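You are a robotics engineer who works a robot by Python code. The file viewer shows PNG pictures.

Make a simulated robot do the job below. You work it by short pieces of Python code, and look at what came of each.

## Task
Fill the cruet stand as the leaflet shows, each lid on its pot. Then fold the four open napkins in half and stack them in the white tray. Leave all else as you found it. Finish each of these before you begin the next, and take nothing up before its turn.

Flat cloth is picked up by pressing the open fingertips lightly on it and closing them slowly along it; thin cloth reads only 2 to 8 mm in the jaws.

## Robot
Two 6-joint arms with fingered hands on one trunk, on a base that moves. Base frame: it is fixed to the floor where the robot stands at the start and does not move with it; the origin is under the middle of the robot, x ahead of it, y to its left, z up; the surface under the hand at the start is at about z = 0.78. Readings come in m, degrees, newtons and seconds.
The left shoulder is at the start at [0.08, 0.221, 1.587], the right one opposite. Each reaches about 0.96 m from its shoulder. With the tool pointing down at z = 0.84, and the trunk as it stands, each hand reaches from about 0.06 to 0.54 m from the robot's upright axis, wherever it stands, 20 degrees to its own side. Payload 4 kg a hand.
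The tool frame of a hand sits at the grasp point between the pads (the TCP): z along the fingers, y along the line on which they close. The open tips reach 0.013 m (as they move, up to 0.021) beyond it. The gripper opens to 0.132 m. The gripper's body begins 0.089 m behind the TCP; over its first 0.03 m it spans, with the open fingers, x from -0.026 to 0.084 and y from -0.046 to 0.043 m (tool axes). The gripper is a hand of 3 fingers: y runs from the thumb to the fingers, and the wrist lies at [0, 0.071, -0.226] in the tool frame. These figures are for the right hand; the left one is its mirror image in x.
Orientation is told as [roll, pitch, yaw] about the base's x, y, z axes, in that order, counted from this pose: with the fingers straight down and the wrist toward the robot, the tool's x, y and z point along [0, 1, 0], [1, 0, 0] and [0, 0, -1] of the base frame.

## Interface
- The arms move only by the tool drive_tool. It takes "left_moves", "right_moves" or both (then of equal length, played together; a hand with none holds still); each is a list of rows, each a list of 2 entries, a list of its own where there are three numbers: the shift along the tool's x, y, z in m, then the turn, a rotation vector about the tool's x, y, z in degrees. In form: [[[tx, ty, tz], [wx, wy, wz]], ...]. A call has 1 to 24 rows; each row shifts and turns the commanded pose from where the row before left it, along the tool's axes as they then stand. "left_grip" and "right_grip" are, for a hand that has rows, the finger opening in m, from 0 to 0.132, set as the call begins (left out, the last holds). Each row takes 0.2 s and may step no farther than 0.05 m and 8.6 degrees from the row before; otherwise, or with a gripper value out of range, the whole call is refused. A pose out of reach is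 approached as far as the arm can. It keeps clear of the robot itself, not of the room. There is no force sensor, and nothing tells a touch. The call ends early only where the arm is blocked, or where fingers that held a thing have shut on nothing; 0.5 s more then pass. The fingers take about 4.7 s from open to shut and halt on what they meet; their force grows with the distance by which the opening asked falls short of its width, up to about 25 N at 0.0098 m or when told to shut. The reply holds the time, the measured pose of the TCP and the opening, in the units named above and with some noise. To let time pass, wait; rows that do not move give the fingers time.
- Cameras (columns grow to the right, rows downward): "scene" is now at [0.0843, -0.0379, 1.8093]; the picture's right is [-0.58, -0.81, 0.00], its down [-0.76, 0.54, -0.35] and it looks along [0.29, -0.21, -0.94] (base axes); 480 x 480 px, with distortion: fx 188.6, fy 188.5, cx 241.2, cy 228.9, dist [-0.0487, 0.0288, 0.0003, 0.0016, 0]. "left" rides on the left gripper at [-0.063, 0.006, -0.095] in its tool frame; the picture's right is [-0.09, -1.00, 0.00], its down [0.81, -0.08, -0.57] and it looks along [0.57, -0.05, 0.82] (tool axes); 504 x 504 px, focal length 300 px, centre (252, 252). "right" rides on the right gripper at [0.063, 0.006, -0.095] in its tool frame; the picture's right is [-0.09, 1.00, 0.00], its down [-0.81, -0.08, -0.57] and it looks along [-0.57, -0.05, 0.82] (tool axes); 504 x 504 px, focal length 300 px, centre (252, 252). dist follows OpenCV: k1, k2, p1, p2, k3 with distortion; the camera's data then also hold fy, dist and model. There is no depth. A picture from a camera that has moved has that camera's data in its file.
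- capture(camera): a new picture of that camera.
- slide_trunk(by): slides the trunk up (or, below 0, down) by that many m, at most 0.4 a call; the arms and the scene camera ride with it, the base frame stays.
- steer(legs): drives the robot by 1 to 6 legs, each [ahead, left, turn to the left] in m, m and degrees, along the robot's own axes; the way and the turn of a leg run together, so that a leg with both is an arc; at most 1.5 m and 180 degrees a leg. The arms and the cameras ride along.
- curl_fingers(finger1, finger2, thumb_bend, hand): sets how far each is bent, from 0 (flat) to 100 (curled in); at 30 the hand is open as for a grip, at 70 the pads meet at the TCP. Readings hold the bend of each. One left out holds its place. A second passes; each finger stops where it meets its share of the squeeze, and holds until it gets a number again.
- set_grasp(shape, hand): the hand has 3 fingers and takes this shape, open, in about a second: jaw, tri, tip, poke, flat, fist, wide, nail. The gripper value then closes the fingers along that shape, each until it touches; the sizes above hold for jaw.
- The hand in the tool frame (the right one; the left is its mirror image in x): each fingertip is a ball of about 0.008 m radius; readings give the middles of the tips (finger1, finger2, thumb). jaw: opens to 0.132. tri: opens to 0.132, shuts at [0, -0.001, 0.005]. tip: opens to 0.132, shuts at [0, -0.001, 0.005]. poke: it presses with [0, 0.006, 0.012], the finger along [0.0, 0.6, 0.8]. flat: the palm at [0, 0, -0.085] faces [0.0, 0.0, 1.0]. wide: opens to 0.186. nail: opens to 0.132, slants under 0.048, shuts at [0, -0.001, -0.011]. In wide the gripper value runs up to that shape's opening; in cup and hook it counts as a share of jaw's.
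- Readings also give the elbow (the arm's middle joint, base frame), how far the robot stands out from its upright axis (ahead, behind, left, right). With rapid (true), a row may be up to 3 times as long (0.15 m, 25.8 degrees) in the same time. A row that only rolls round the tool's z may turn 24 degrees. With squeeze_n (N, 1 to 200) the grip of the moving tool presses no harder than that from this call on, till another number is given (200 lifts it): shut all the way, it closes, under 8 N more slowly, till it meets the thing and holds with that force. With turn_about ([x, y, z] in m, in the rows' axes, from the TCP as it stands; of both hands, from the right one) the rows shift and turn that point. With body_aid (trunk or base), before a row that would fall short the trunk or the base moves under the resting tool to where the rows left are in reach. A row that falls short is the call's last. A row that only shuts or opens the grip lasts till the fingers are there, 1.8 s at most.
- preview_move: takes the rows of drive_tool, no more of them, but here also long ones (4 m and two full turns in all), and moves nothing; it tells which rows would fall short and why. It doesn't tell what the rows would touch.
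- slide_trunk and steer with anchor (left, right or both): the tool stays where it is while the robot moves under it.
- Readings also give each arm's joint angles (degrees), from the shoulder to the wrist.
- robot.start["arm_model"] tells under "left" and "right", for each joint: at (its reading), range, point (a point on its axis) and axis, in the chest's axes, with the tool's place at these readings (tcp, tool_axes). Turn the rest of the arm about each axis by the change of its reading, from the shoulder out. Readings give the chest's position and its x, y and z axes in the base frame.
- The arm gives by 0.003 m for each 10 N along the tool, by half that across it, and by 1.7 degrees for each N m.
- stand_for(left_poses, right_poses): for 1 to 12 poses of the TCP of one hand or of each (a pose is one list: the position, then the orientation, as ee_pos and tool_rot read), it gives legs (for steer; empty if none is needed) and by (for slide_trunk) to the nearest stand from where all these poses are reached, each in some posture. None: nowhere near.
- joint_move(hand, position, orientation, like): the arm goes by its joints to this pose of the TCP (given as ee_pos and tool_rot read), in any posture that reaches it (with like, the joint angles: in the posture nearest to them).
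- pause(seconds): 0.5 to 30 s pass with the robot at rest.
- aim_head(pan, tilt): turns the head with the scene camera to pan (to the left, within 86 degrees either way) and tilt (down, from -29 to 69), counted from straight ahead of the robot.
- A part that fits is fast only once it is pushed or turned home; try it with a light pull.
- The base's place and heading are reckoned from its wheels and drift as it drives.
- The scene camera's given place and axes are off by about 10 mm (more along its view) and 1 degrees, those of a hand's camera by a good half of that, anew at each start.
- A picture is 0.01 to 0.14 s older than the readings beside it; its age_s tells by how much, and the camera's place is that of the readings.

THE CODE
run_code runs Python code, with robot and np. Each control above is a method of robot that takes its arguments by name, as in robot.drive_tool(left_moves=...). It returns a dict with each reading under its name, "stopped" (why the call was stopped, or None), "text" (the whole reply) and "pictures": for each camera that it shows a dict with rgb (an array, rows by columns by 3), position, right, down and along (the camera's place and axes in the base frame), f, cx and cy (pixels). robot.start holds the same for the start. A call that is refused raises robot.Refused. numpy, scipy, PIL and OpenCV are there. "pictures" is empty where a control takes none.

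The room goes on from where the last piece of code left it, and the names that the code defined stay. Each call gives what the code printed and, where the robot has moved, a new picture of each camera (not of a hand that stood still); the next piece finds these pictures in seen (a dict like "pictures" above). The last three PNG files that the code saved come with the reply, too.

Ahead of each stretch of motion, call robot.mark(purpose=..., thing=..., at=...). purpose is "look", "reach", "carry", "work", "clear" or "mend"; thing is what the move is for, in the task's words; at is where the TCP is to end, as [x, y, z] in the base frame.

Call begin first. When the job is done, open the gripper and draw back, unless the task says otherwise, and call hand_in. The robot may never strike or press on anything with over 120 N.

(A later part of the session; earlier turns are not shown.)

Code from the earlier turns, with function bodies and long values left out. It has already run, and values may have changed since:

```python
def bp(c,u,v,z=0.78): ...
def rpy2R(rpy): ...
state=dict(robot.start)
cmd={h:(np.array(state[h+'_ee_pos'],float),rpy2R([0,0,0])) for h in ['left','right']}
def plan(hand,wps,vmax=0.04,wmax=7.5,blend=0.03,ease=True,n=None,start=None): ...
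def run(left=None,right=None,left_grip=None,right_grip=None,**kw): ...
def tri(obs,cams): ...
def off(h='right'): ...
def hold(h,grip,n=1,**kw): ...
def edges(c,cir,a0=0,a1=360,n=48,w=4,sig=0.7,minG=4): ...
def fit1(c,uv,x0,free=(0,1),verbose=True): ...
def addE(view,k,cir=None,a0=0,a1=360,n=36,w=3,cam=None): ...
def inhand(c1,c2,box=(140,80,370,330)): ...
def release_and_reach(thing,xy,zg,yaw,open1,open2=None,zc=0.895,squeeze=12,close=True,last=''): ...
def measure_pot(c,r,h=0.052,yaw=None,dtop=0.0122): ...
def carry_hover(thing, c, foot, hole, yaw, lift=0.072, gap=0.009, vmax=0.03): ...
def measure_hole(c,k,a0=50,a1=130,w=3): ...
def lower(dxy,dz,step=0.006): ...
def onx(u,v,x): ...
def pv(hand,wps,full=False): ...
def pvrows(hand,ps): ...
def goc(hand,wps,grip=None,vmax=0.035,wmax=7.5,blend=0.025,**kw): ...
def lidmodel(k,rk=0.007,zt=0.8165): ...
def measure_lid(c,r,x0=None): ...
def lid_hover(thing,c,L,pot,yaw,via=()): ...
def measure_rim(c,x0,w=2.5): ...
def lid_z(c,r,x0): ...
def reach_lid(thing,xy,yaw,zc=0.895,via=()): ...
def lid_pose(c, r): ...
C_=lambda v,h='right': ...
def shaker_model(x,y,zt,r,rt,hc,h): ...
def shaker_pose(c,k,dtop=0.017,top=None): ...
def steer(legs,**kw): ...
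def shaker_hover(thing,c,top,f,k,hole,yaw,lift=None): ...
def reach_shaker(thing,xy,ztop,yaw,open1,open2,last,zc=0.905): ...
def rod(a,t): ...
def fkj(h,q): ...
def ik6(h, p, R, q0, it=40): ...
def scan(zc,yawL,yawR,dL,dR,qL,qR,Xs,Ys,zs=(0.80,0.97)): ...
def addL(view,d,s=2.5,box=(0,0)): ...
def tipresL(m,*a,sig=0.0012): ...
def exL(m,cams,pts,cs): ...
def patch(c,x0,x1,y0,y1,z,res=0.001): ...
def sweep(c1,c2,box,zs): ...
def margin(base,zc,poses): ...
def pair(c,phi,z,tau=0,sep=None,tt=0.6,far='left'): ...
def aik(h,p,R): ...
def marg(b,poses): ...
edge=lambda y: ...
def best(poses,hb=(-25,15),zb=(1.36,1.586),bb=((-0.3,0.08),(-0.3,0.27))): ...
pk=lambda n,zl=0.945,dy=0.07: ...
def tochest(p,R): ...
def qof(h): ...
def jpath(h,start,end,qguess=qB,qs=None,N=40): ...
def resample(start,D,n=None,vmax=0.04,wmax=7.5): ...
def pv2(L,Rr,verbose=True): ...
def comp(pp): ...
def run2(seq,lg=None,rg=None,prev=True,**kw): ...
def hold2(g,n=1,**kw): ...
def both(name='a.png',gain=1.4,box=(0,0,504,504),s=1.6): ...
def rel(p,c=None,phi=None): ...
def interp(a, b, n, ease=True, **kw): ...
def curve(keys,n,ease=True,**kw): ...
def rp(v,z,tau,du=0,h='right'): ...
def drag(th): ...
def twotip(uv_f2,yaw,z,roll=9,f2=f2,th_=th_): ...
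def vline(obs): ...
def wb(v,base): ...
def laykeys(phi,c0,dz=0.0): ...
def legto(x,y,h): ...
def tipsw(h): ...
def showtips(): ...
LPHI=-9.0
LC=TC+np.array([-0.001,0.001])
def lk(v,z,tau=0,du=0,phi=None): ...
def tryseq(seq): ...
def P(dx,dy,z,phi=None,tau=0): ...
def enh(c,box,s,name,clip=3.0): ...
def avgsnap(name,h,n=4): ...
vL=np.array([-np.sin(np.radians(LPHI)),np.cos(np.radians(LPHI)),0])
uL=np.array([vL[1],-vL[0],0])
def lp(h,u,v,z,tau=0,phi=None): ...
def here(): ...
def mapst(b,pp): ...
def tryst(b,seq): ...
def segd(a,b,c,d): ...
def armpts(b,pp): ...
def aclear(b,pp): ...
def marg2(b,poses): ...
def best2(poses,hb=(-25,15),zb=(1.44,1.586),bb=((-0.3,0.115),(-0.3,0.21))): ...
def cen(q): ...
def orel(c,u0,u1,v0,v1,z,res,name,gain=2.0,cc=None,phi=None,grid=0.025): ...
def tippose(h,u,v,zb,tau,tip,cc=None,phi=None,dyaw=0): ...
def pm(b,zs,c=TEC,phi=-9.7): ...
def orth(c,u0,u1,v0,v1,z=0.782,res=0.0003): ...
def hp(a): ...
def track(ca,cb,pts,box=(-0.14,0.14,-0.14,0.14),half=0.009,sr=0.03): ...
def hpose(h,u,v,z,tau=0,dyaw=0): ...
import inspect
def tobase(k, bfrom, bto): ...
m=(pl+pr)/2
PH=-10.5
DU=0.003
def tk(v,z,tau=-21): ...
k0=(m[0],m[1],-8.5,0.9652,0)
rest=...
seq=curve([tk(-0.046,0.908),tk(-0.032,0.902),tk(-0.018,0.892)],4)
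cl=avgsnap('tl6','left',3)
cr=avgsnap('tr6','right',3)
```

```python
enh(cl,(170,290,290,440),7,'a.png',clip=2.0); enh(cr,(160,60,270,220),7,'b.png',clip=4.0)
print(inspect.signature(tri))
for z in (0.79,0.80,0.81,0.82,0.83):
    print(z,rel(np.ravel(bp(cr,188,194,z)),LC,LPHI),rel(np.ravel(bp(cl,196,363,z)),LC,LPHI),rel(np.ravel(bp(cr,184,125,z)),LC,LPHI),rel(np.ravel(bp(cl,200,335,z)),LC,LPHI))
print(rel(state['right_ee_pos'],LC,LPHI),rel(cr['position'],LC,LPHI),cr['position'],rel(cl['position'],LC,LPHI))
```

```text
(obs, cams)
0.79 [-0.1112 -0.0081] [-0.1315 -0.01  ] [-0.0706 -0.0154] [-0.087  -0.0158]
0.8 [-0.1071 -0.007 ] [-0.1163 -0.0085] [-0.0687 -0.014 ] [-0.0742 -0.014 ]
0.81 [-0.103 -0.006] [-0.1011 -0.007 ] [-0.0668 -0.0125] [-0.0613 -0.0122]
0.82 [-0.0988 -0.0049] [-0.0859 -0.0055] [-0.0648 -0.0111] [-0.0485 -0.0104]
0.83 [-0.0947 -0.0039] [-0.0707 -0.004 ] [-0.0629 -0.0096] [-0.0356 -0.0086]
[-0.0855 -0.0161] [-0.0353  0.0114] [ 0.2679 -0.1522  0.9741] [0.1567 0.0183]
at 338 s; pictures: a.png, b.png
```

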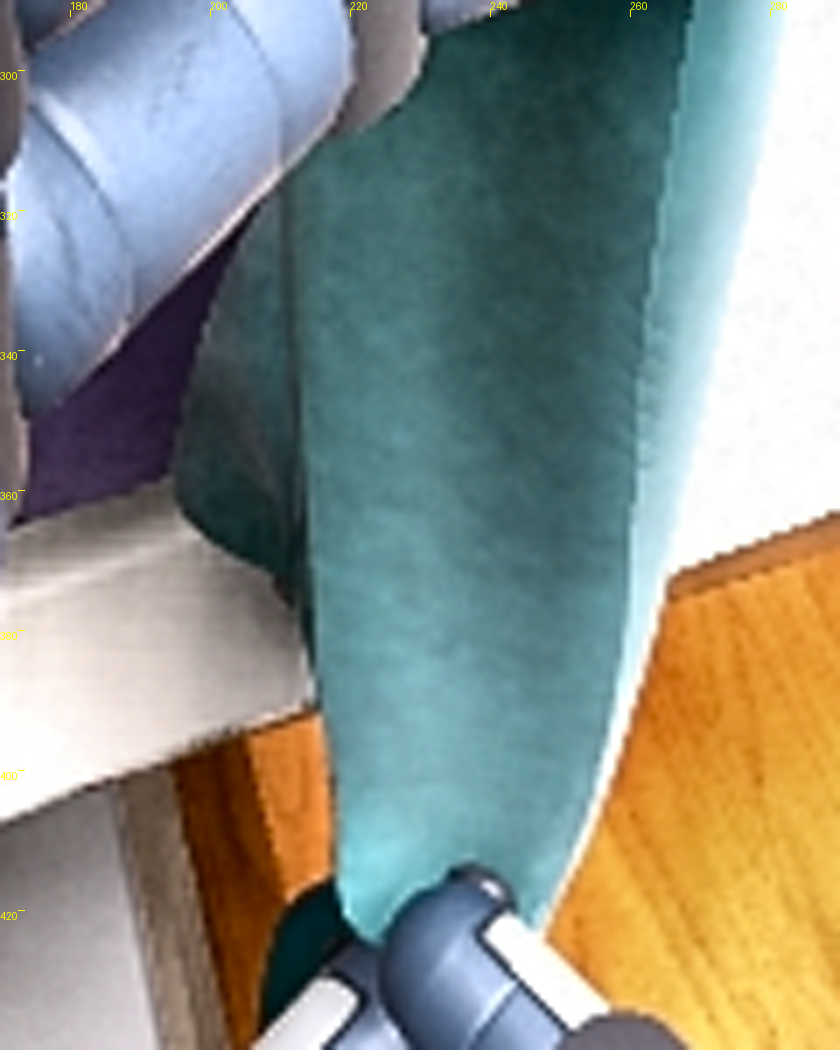

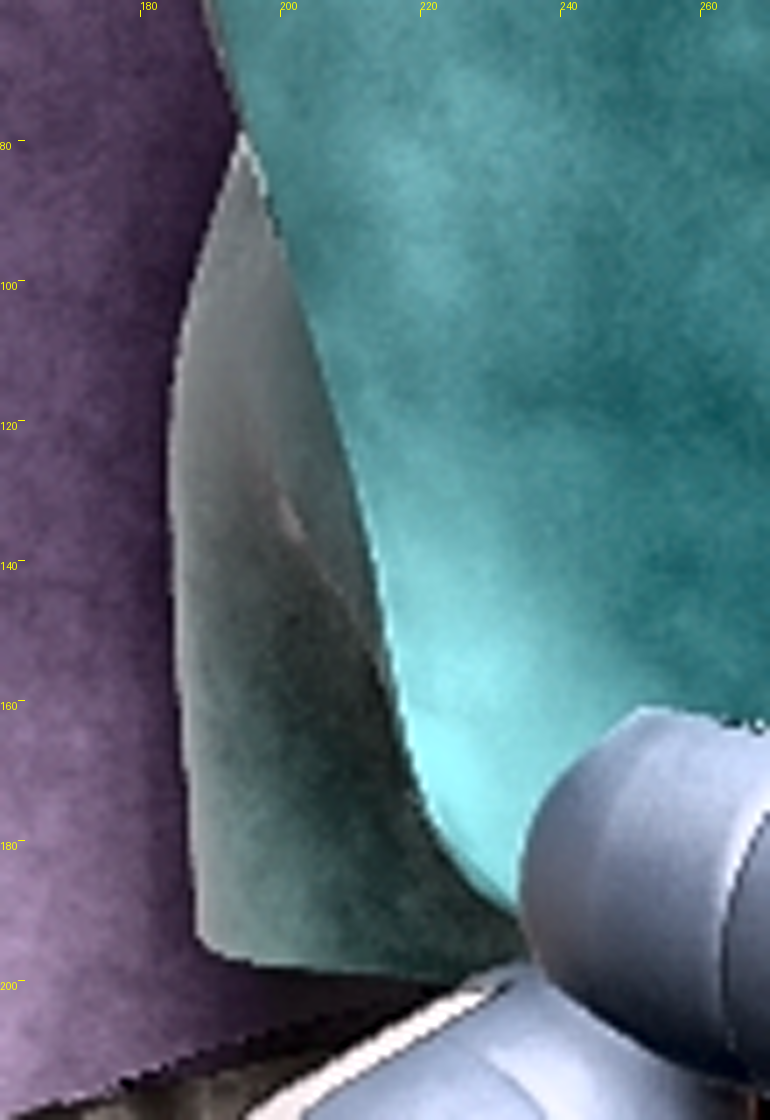

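```python
OFFS={h:off(h) for h in cmd}
def tk2(v,z,phi,du=DU,tau=-21):
    c=LC+vL[:2]*v+uL[:2]*du; return (c[0],c[1],phi,z,tau)
k0=tk(-0.018,0.892); k1=tk2(0.001,0.883,-14.5,0.004); k2=tk2(0.017,0.867,-17,0.006)
seq=curve([k0,k1,k2],6)
rest=curve([k2,tk2(0.037,0.842,-17.5,0.008),tk2(0.052,0.824,-17.5,0.009,-22),tk2(0.074,0.824,-17.5,0.011,-22)],8)
print(tryseq(seq+rest),[round(aclear(here(),s),3) for s in (seq[-1],rest[-1])])
print([rel(seq[-1][h][0],LC,LPHI) for h in ('left','right')])
robot.mark(purpose='carry',thing='teal napkin onto the stack in the white tray',at=[k2[0],k2[1],k2[3]])
r=run2(seq)
cl=avgsnap('tl7','left',3); cr=avgsnap('tr7','right',3); both('a.png',1.0)
```

```text
every row is in reach [np.float64(0.167), np.float64(0.148)]
[array([0.0926, 0.0048]), array([-0.0806,  0.0292])]
left t 339.4 pos [ 0.3933 -0.1789  0.8667] rot [-0.2, 20.3, 73.0] w 0.0 dev mm [-5.4 -1.5  5. ] deg [ 0.  -0.2  0.1] q [-13.9, 6.1, 0.0, 71.1, 62.7, -70.5, 85.8]
right t 339.4 pos [ 0.2261 -0.1271  0.8675] rot [0.0, -21.8, -106.6] w 0.0 dev mm [-2.8 -2.5 -0.6] deg [-0.2  0.1  0.4] q [-44.6, -10.7, 0.0, 97.5, 13.6, -74.5, 130.7]
at 339 s; pictures: scene, right, left, a.png
```

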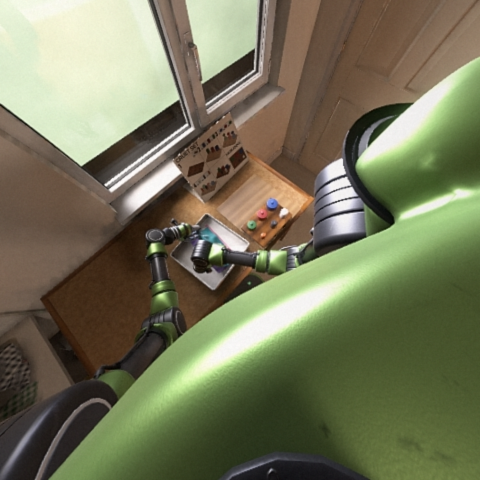

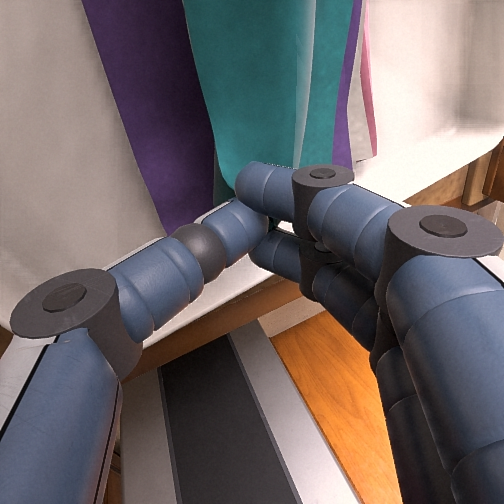

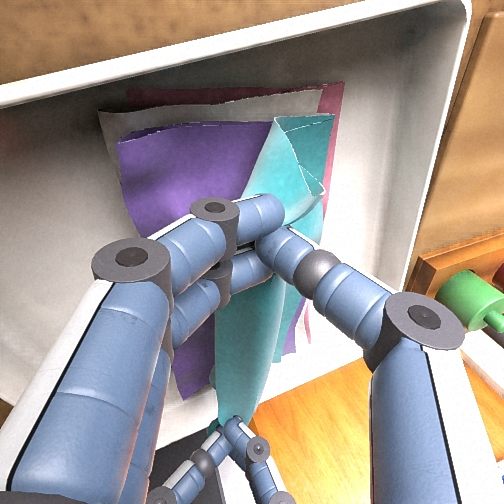

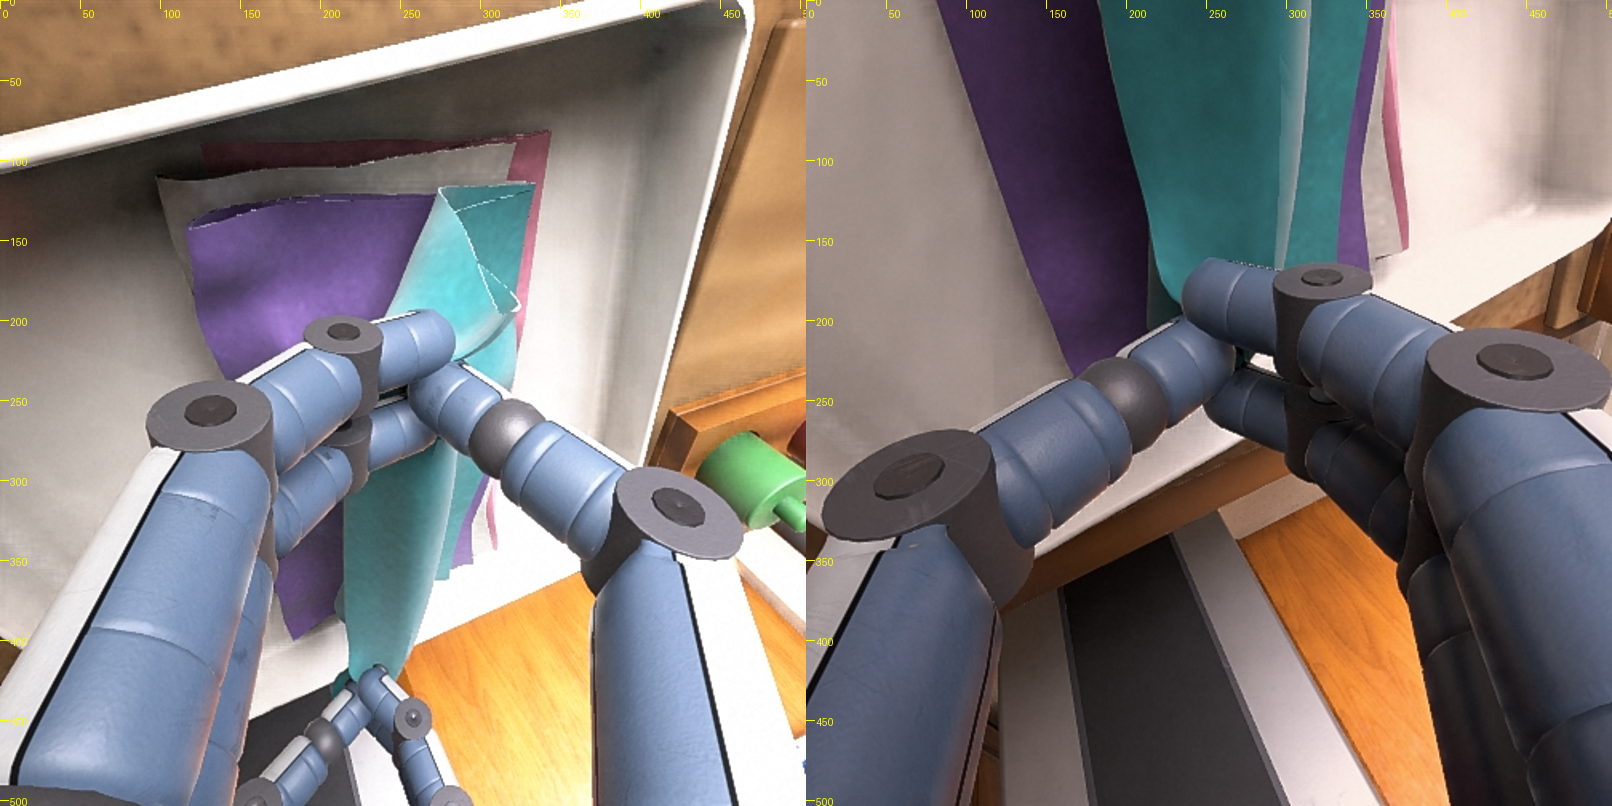

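```python
for nm,c,uv,z in [('teal far lower',cl,(334,114),0.792),('teal far upper',cl,(332,118),0.793),('teal near',cl,(281,361),0.795),('teal edge R',cr,(332,163),0.795),('teal edge R',cr,(353,3),0.795),('purple near edge',cl,(295,351),0.792),('purple near crease',cl,(183,399),0.795),('purple far crease',cl,(117,142),0.795),('pink far right',cl,(344,82),0.786),('bulge',cr,(213,195),0.805)]:
    p=np.ravel(bp(c,uv[0],uv[1],z)); print(nm,p.round(4),rel(p,LC,LPHI))
enh(cl,(190,270,330,440),6,'a.png',clip=2.0); enh(cl,(240,70,360,240),6,'b.png',clip=2.0)
```

```text
teal far lower [ 0.403  -0.2605  0.792 ] [ 0.115  -0.0745]
teal far upper [ 0.4015 -0.2586  0.793 ] [ 0.1132 -0.0728]
teal near [ 0.1691 -0.1935  0.795 ] [-0.1265 -0.0449]
teal edge R [ 0.1877 -0.1993  0.795 ] [-0.1072 -0.0477]
teal edge R [ 0.2594 -0.2269  0.795 ] [-0.0321 -0.0637]
purple near edge [ 0.1705 -0.2117  0.792 ] [-0.1222 -0.0626]
purple near crease [ 0.181  -0.0886  0.795 ] [-0.1311  0.0606]
purple far crease [ 0.4246 -0.1404  0.795 ] [0.1175 0.0476]
pink far right [ 0.4167 -0.271   0.786 ] [ 0.1303 -0.0826]
bulge [ 0.2125 -0.1239  0.805 ] [-0.0945  0.0307]
at 339 s; pictures: a.png, b.png
```

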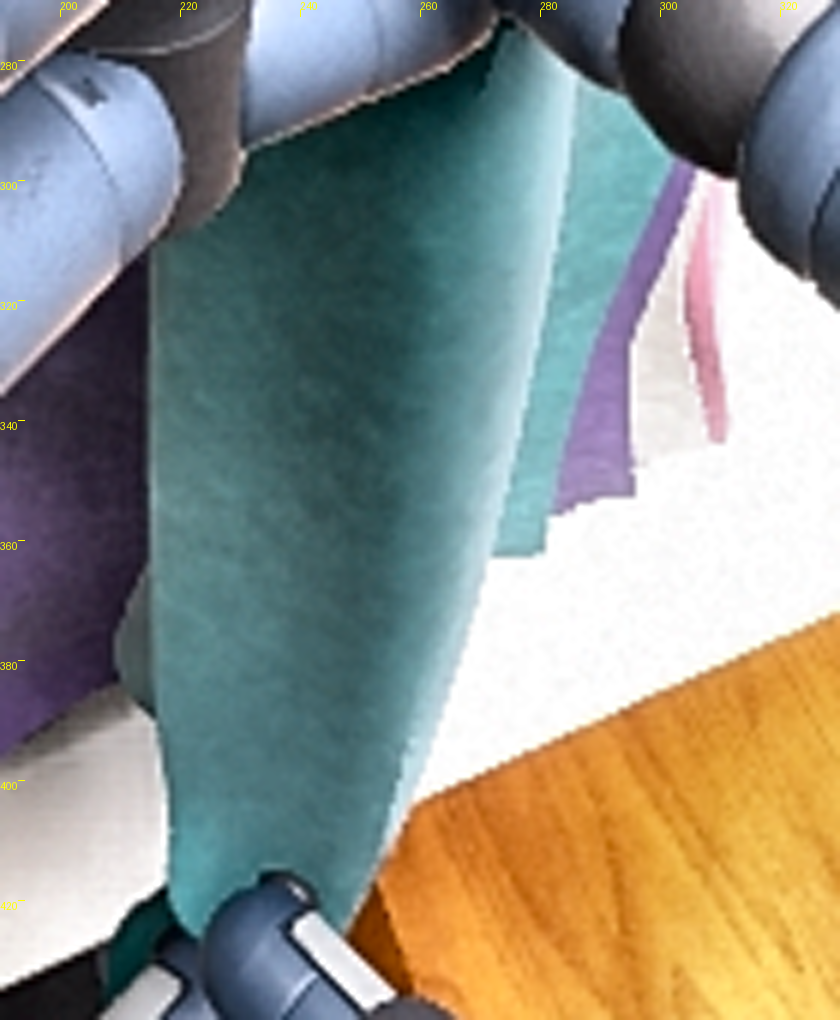

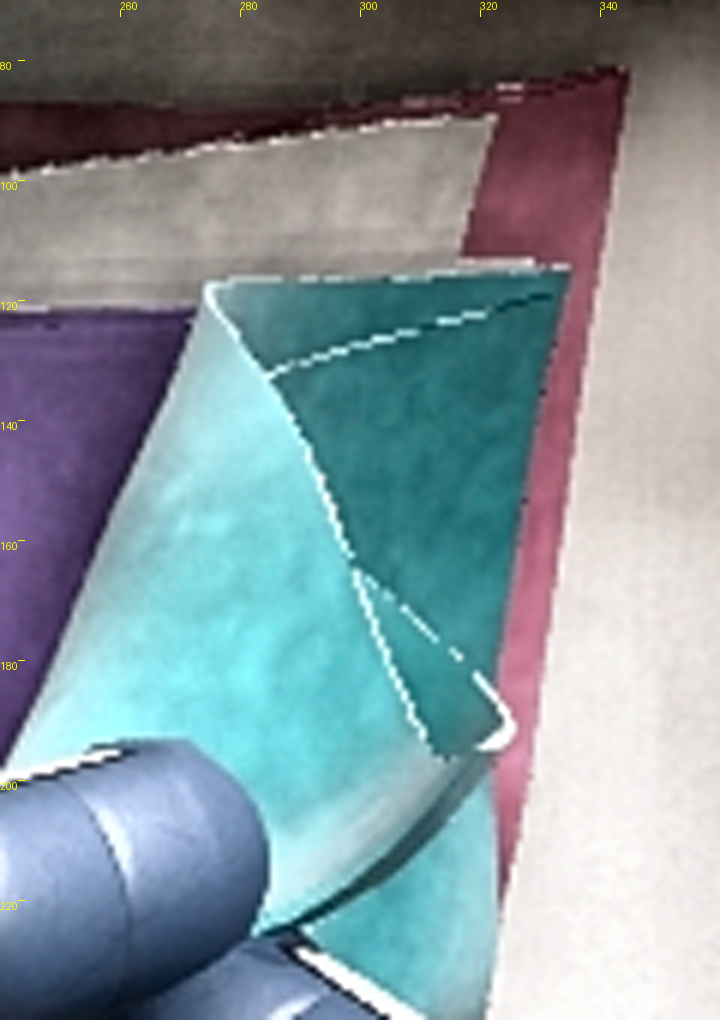

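```python
OFFS={h:off(h) for h in cmd}
def rimclear(s,w):
    # rough clearance of the +y-side distal links from the tray's left rim (inner top edge)
    out=[]
    tc=np.array([0.305,-0.165]); ph=np.radians(-3); n=np.array([-np.sin(ph),np.cos(ph)])
    for h,sg in (('left',1),('right',-1)):
        p,Rm=s[h]; tip=p+Rm@np.array([0,sg*(0.008+w/2),0.004]); kn=p+Rm@np.array([0,sg*(0.049+w*0.35),-0.037-w*0.1])
        dd=[]
        for t in np.linspace(0,1,15):
            q=tip+(kn-tip)*t; y=(q[:2]-tc)@n
            dd.append(np.hypot(max(0.140-y,y-0.149,0),max(q[2]-0.82,0))-(0.008+0.005*t))
        out.append(round(min(dd),4))
    return out
k3=tk2(0.035,0.843,-18,0.008); k4=tk2(0.049,0.824,-18.5,0.009,-21)
seq=curve([k2,k3,k4],6)
k5=tk2(0.071,0.829,-18.5,0.012,-15)
rl=interp(k4,k5,7)
print(tryseq(seq+rl),rimclear(seq[-1],0),[rimclear(s,0.024*min(1,(i+1)/4)) for i,s in enumerate(rl)],aclear(here(),rl[-1]))
robot.mark(purpose='carry',thing='teal napkin onto the stack in the white tray',at=[k4[0],k4[1],k4[3]])
r=run2(seq)
cl=avgsnap('tl8','left',3); cr=avgsnap('tr8','right',3); both('a.png',1.0)
```

```text
every row is in reach [np.float64(0.0537), np.float64(0.0129)] [[np.float64(0.0502), np.float64(0.0114)], [np.float64(0.0459), np.float64(0.0108)], [np.float64(0.0419), np.float64(0.0101)], [np.float64(0.0383), np.float64(0.0089)], [np.float64(0.0368), np.float64(0.0088)], [np.float64(0.0356), np.float64(0.0086)], [np.float64(0.0352), np.float64(0.0086)]] 0.1603571841789592
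left t 341.2 pos [ 0.4008 -0.1496  0.8238] rot [0.0, 20.5, 71.5] w 0.0 dev mm [-5.1 -1.4  4.8] deg [-0.1  0.  -0. ] q [-9.6, 8.6, 0.0, 60.0, 64.6, -71.8, 75.1]
right t 341.2 pos [ 0.2347 -0.0941  0.8238] rot [0.0, -21.6, -108.4] w 0.0 dev mm [-2.7 -2.4 -0.8] deg [-0.  -0.   0.1] q [-48.9, -5.7, 0.0, 85.3, 13.0, -66.0, 135.2]
at 341 s; pictures: scene, right, left, a.png
```

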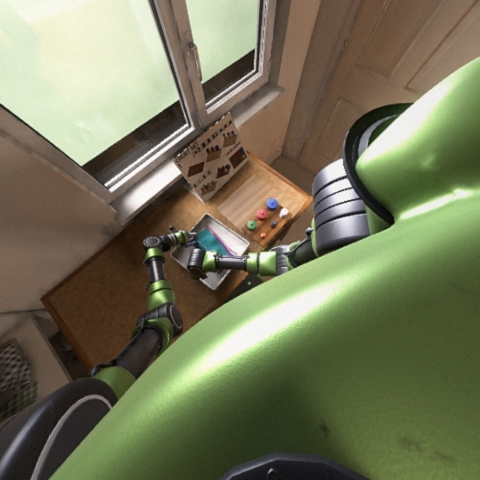

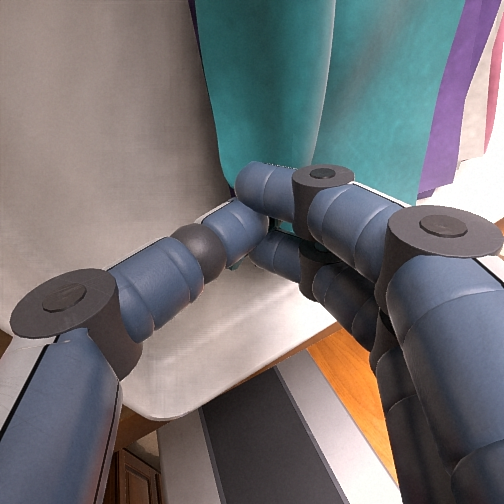

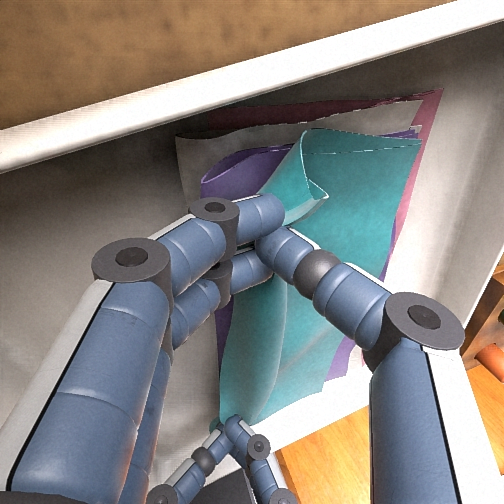

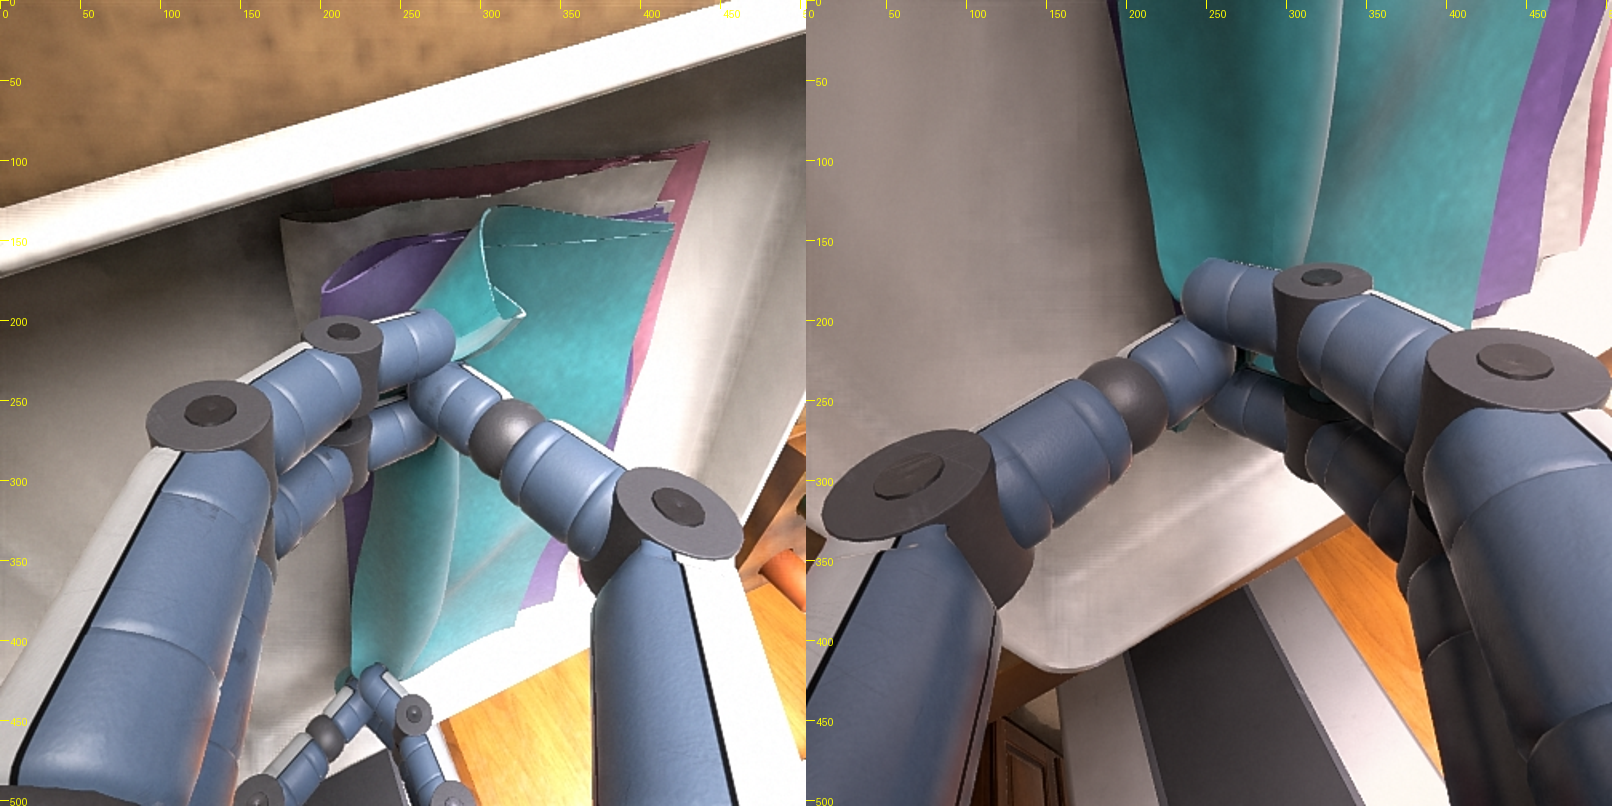

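```python
for nm,c,uv,z in [('teal far lower',cl,(421,139),0.792),('teal near',cl,(321,391),0.795),('teal edge R',cr,(415,203),0.795),('teal edge R',cr,(464,3),0.795),('purple near edge',cr,(453,182),0.792),('purple far crease',cl,(201,182),0.796),('pink far right',cl,(443,88),0.786)]:
    p=np.ravel(bp(c,uv[0],uv[1],z)); print(nm,p.round(4),rel(p,LC,LPHI))
enh(cl,(230,100,440,260),5,'b.png',clip=2.0)
OFFS={h:off(h) for h in cmd}
robot.mark(purpose='clear',thing='teal napkin: let go of its crease',at=[k5[0],k5[1],k5[3]])
r=run2(rl,lg=0.024,rg=0.024)
cl=avgsnap('tl9','left',3); cr=avgsnap('tr9','right',3); both('a.png',1.0)
```

```text
teal far lower [ 0.3973 -0.2566  0.792 ] [ 0.1088 -0.0714]
teal near [ 0.1677 -0.1816  0.795 ] [-0.1297 -0.0333]
teal edge R [ 0.1714 -0.1844  0.795 ] [-0.1256 -0.0355]
teal edge R [ 0.2533 -0.2115  0.795 ] [-0.0405 -0.0494]
purple near edge [ 0.1662 -0.2141  0.792 ] [-0.1261 -0.0656]
purple far crease [ 0.4197 -0.1405  0.796 ] [0.1128 0.0467]
pink far right [ 0.4168 -0.2713  0.786 ] [ 0.1304 -0.0829]
left t 343.1 pos [ 0.4067 -0.1285  0.829 ] rot [-0.2, 14.5, 71.5] w 0.0242 dev mm [-5.4 -1.4  4.8] deg [-0.2 -0.2  0. ] q [-9.4, 6.6, 0.0, 66.2, 57.3, -72.6, 80.5]
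right t 343.1 pos [ 0.2414 -0.0734  0.8284] rot [0.1, -15.7, -108.4] w 0.0242 dev mm [-2.3 -2.8 -1.4] deg [-0.1 -0.1  0.1] q [-48.6, -6.4, 0.0, 86.8, 17.6, -62.7, 133.1]
at 343 s; pictures: scene, right, left, b.png, a.png
```

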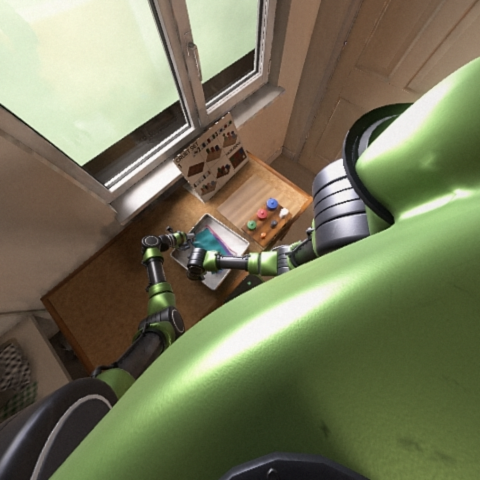

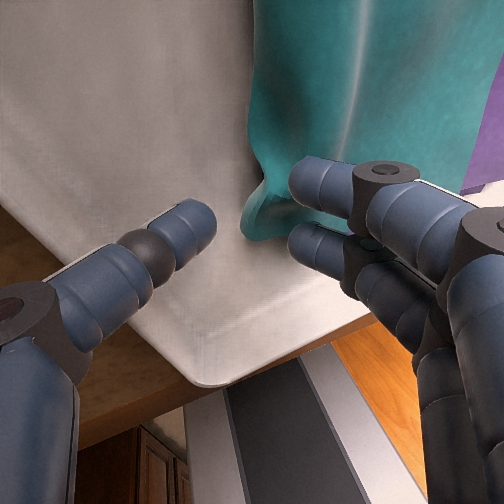

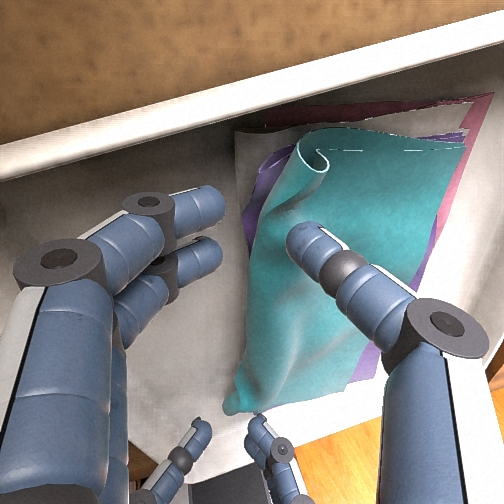

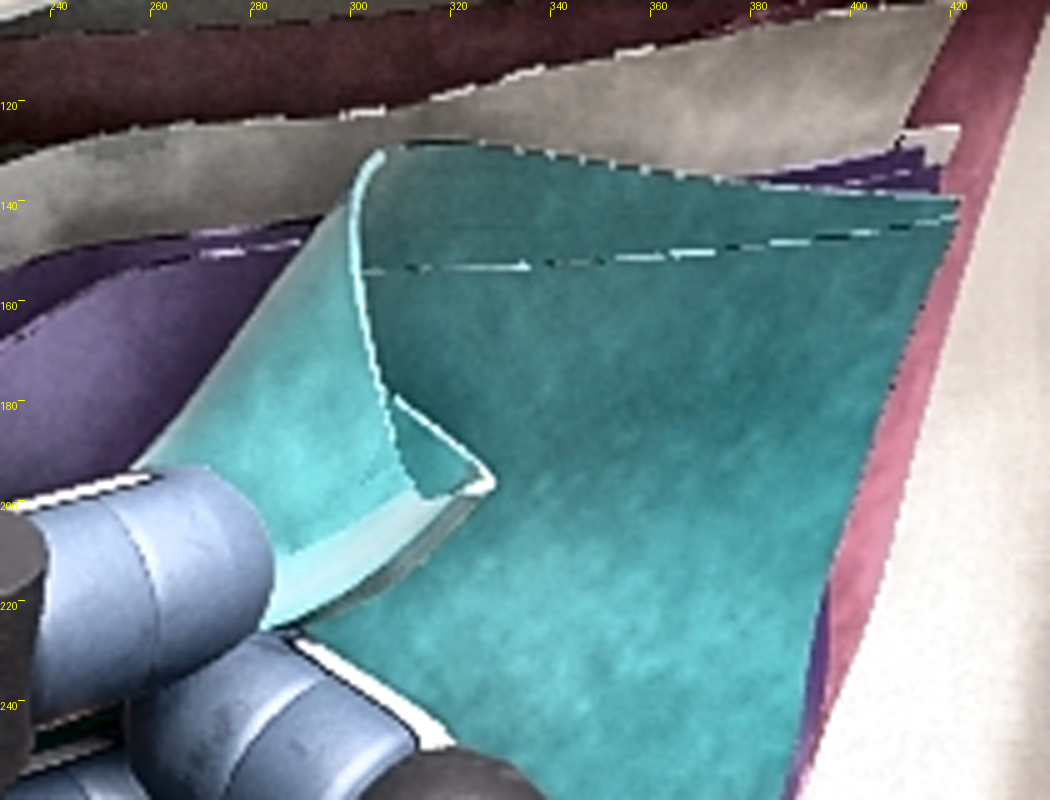

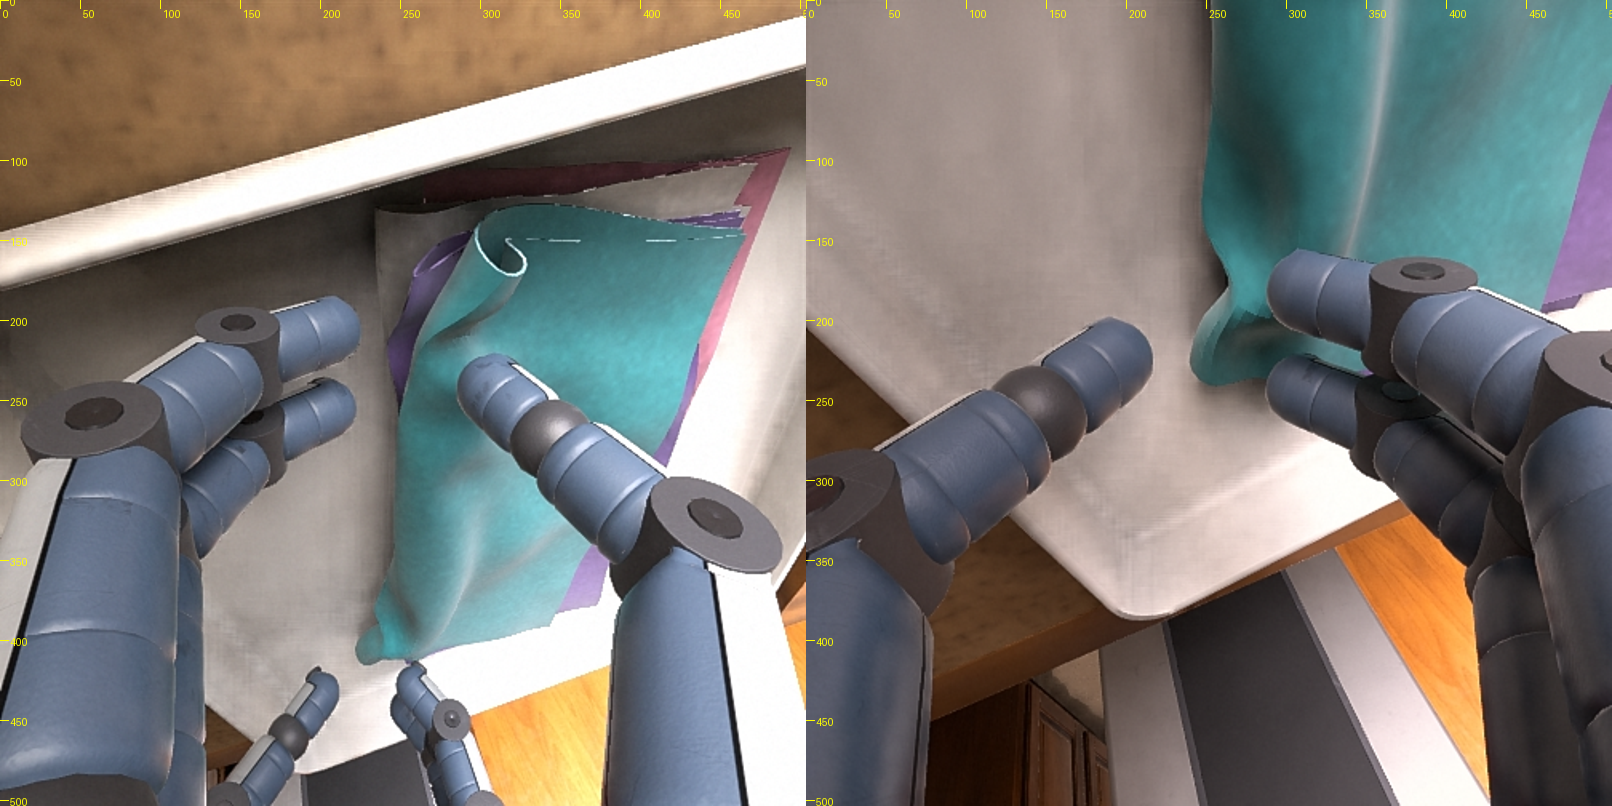

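```python
cl=avgsnap('tl9b','left',3); cr=avgsnap('tr9b','right',3)
enh(cl,(230,100,440,290),5,'a.png',clip=2.0); enh(cr,(200,0,480,280),3.5,'b.png',clip=2.0)
for uv in [(297,148),(320,171),(328,164),(317,149),(330,128),(262,215),(250,280)]:
    print(uv,[tuple(rel(np.ravel(bp(cl,uv[0],uv[1],z)),LC,LPHI)) for z in (0.80,0.81,0.82)])
print('cam',rel(cl['position'],LC,LPHI),cl['position'][2])
for h in cmd:
    print(h,[(tuple(rel(t,LC,LPHI)),round(t[2],4)) for t in tipsw(h)])
```

```text
(297, 148) [(np.float64(0.1228), np.float64(0.0285)), (np.float64(0.1266), np.float64(0.0325)), (np.float64(0.1303), np.float64(0.0365))]
(320, 171) [(np.float64(0.1105), np.float64(0.017)), (np.float64(0.1153), np.float64(0.0219)), (np.float64(0.12), np.float64(0.0268))]
(328, 164) [(np.float64(0.1133), np.float64(0.0133)), (np.float64(0.1178), np.float64(0.0185)), (np.float64(0.1223), np.float64(0.0237))]
(317, 149) [(np.float64(0.121), np.float64(0.0192)), (np.float64(0.1249), np.float64(0.0239)), (np.float64(0.1288), np.float64(0.0287))]
(330, 128) [(np.float64(0.1291), np.float64(0.0139)), (np.float64(0.1323), np.float64(0.0191)), (np.float64(0.1356), np.float64(0.0243))]
(262, 215) [(np.float64(0.0931), np.float64(0.0455)), (np.float64(0.0993), np.float64(0.0481)), (np.float64(0.1055), np.float64(0.0506))]
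(250, 280) [(np.float64(0.0529), np.float64(0.0543)), (np.float64(0.0625), np.float64(0.0562)), (np.float64(0.072), np.float64(0.058))]
cam [0.1679 0.0763] 0.9205244174202866
left [((np.float64(0.1135), np.float64(0.0724)), np.float64(0.8198)), ((np.float64(0.0896), np.float64(0.0762)), np.float64(0.818)), ((np.float64(0.095), np.float64(0.0351)), np.float64(0.8307))]
right [((np.float64(-0.0658), np.float64(0.0629)), np.float64(0.8281)), ((np.float64(-0.0888), np.float64(0.0668)), np.float64(0.8287)), ((np.float64(-0.0702), np.float64(0.1041)), np.float64(0.8187))]
at 343 s; pictures: a.png, b.png
```

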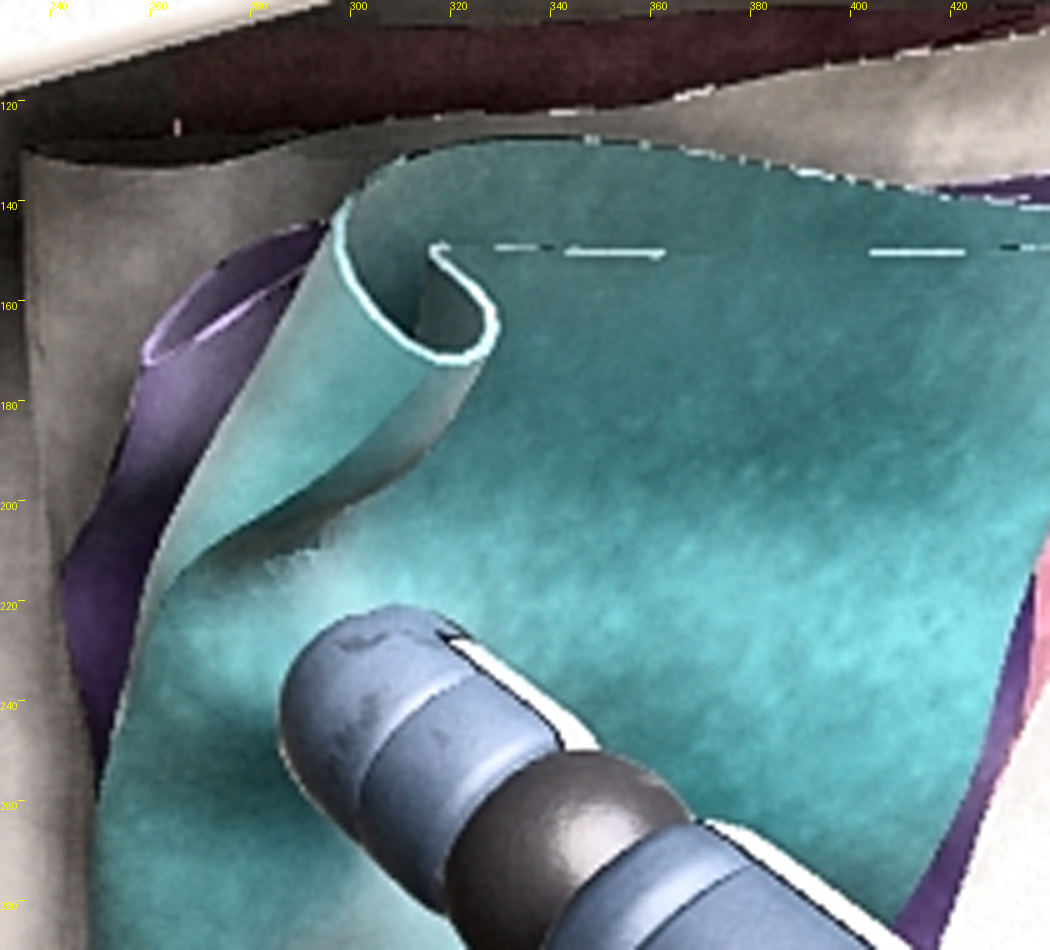

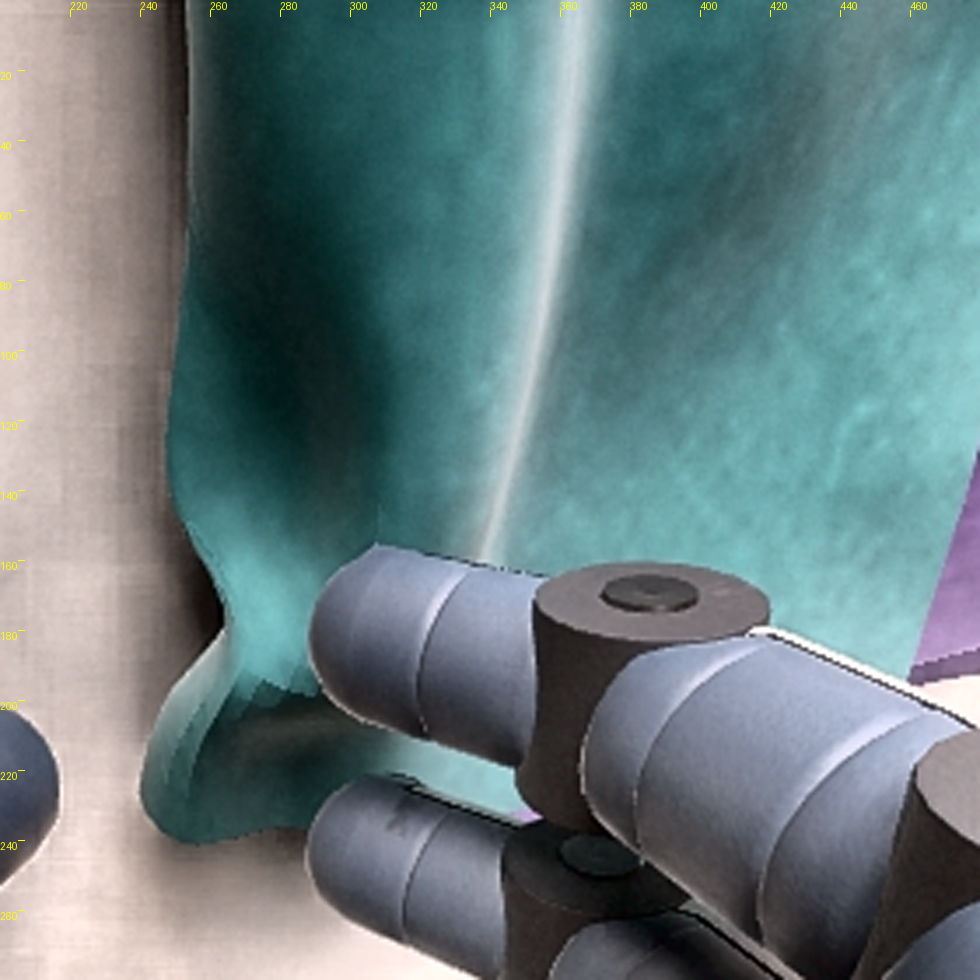

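```python
for uv in [(5,180),(250,110),(500,41),(5,143),(500,11)]:
    print(uv,rel(np.ravel(bp(cl,uv[0],uv[1],0.82)),LC,LPHI))
OFFS={h:off(h) for h in cmd}
def lthumb(u,v,z,phi,tau,w):
    pp=pair((0,0),phi,0,tau,sep=0)['left']; Rm=pp[1]
    t=np.r_[LC+uL[:2]*u+vL[:2]*v,z]
    return (t-Rm@np.array([0,-(0.009+w/2),0.0045+0.06*w])-OFFS['left'],Rm)
print(state['left_fingertips'], [ (rpy2R(state['left_tool_rot']).T@(t-np.array(state['left_ee_pos']))).round(4) for t in tipsw('left')])
W=0.046
A=[lthumb(0.097,0.012,0.832,-13,-7,W),lthumb(0.108,-0.004,0.822,-7,0,W),lthumb(0.112,0.002,0.8145,-6,1,W)]
B=[lthumb(0.1095,0.03,0.8135,-6,1,W),lthumb(0.107,0.056,0.812,-6,1,W)]
for p in A+B:
    print([ (tuple(rel(q,LC,LPHI)),round(q[2],4)) for q in [p[0]+OFFS['left']+p[1]@np.array(x) for x in ([-0.012,0.008+W/2,0.007],[0.012,0.008+W/2,0.007],[0,-0.009-W/2,0.007])]])
rt=comp(pair(tk2(0.02,0.885,-12)[:2],-12,0.885,0))['right']
r1=(cmd['right'][0]+[0,0,0.025],cmd['right'][1])
L=plan('left',A,vmax=0.012,blend=0.008,n=7); L+=plan('left',B,vmax=0.012,blend=0.005,n=7,start=L[-1])
Rr=plan('right',[r1,rt],blend=0.015,n=9)
print(pv2(L,Rr),[round(aclear(here(),{'left':L[i],'right':Rr[min(i,8)]}),3) for i in range(0,14,2)])
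```

```text
(5, 180) [0.1345 0.1295]
(250, 110) [0.1448 0.0528]
(500, 41) [ 0.1561 -0.0365]
(5, 143) [0.1447 0.1241]
(500, 11) [ 0.1644 -0.0321]
[[-0.0126, 0.0199, 0.0044], [0.0116, 0.0202, 0.0061], [-0.0005, -0.0214, 0.0038]] [array([-0.0126,  0.0199,  0.0044]), array([0.0116, 0.0202, 0.0061]), array([-0.0005, -0.0214,  0.0038])]
[((np.float64(0.1133), np.float64(0.0736)), np.float64(0.8252)), ((np.float64(0.0894), np.float64(0.0753)), np.float64(0.8252)), ((np.float64(0.097), np.float64(0.012)), np.float64(0.8323))]
[((np.float64(0.1178), np.float64(0.0594)), np.float64(0.8229)), ((np.float64(0.0938), np.float64(0.0585)), np.float64(0.8229)), ((np.float64(0.108), np.float64(-0.004)), np.float64(0.8223))]
[((np.float64(0.1207), np.float64(0.0655)), np.float64(0.8165)), ((np.float64(0.0967), np.float64(0.0643)), np.float64(0.8165)), ((np.float64(0.112), np.float64(0.002)), np.float64(0.8148))]
[((np.float64(0.1182), np.float64(0.0935)), np.float64(0.8155)), ((np.float64(0.0942), np.float64(0.0923)), np.float64(0.8155)), ((np.float64(0.1095), np.float64(0.03)), np.float64(0.8138))]
[((np.float64(0.1157), np.float64(0.1195)), np.float64(0.814)), ((np.float64(0.0917), np.float64(0.1183)), np.float64(0.814)), ((np.float64(0.107), np.float64(0.056)), np.float64(0.8123))]
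True [np.float64(0.151), np.float64(0.142), np.float64(0.152), np.float64(0.173), np.float64(0.194), np.float64(0.203), np.float64(0.211)]
at 343 s; pictures: scene
```

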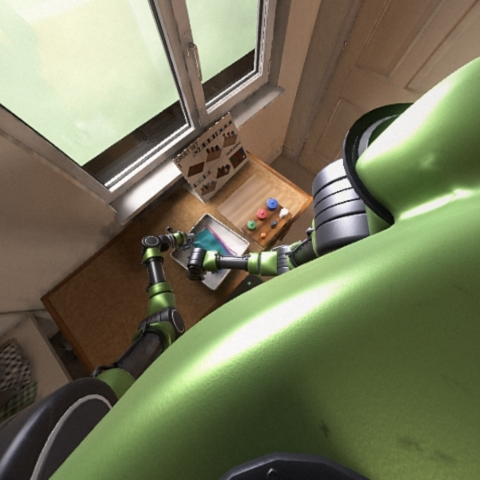

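```python
L=plan('left',A,vmax=0.012,blend=0.008,n=8); Rr=plan('right',[r1,rt],blend=0.015,n=8)
assert pv2(L,Rr)
robot.mark(purpose='reach',thing='teal napkin: the standing curl at the far end of its crease',at=[float(x) for x in L[-1][0]+OFFS['left']])
r=run(left=L,right=Rr,left_grip=W)
cl=avgsnap('tl10','left',3); cr=avgsnap('tr10','right',3); both('a.png',1.0)
print([(tuple(rel(t,LC,LPHI)),round(t[2],4)) for t in tipsw('left')])
```

```text
left t 345.2 pos [ 0.4157 -0.1535  0.8228] rot [0.0, -1.4, 84.1] w 0.0452 dev mm [-4.9 -1.9  4.9] deg [-0.2  0.   0.1] q [-20.4, 9.3, 0.0, 66.3, 38.0, -58.6, 107.2]
right t 345.2 pos [ 0.2212 -0.1313  0.8849] rot [0.1, -0.8, -101.8] w 0.0242 dev mm [-2.6 -2.6 -1.5] deg [-0.2 -0.1  0.2] q [-29.2, -18.6, 0.0, 105.5, 37.4, -73.2, 106.0]
[((np.float64(0.121), np.float64(0.0653)), np.float64(0.8177)), ((np.float64(0.0971), np.float64(0.0634)), np.float64(0.817)), ((np.float64(0.1126), np.float64(0.0015)), np.float64(0.8186))]
at 345 s; pictures: scene, right, left, a.png
```

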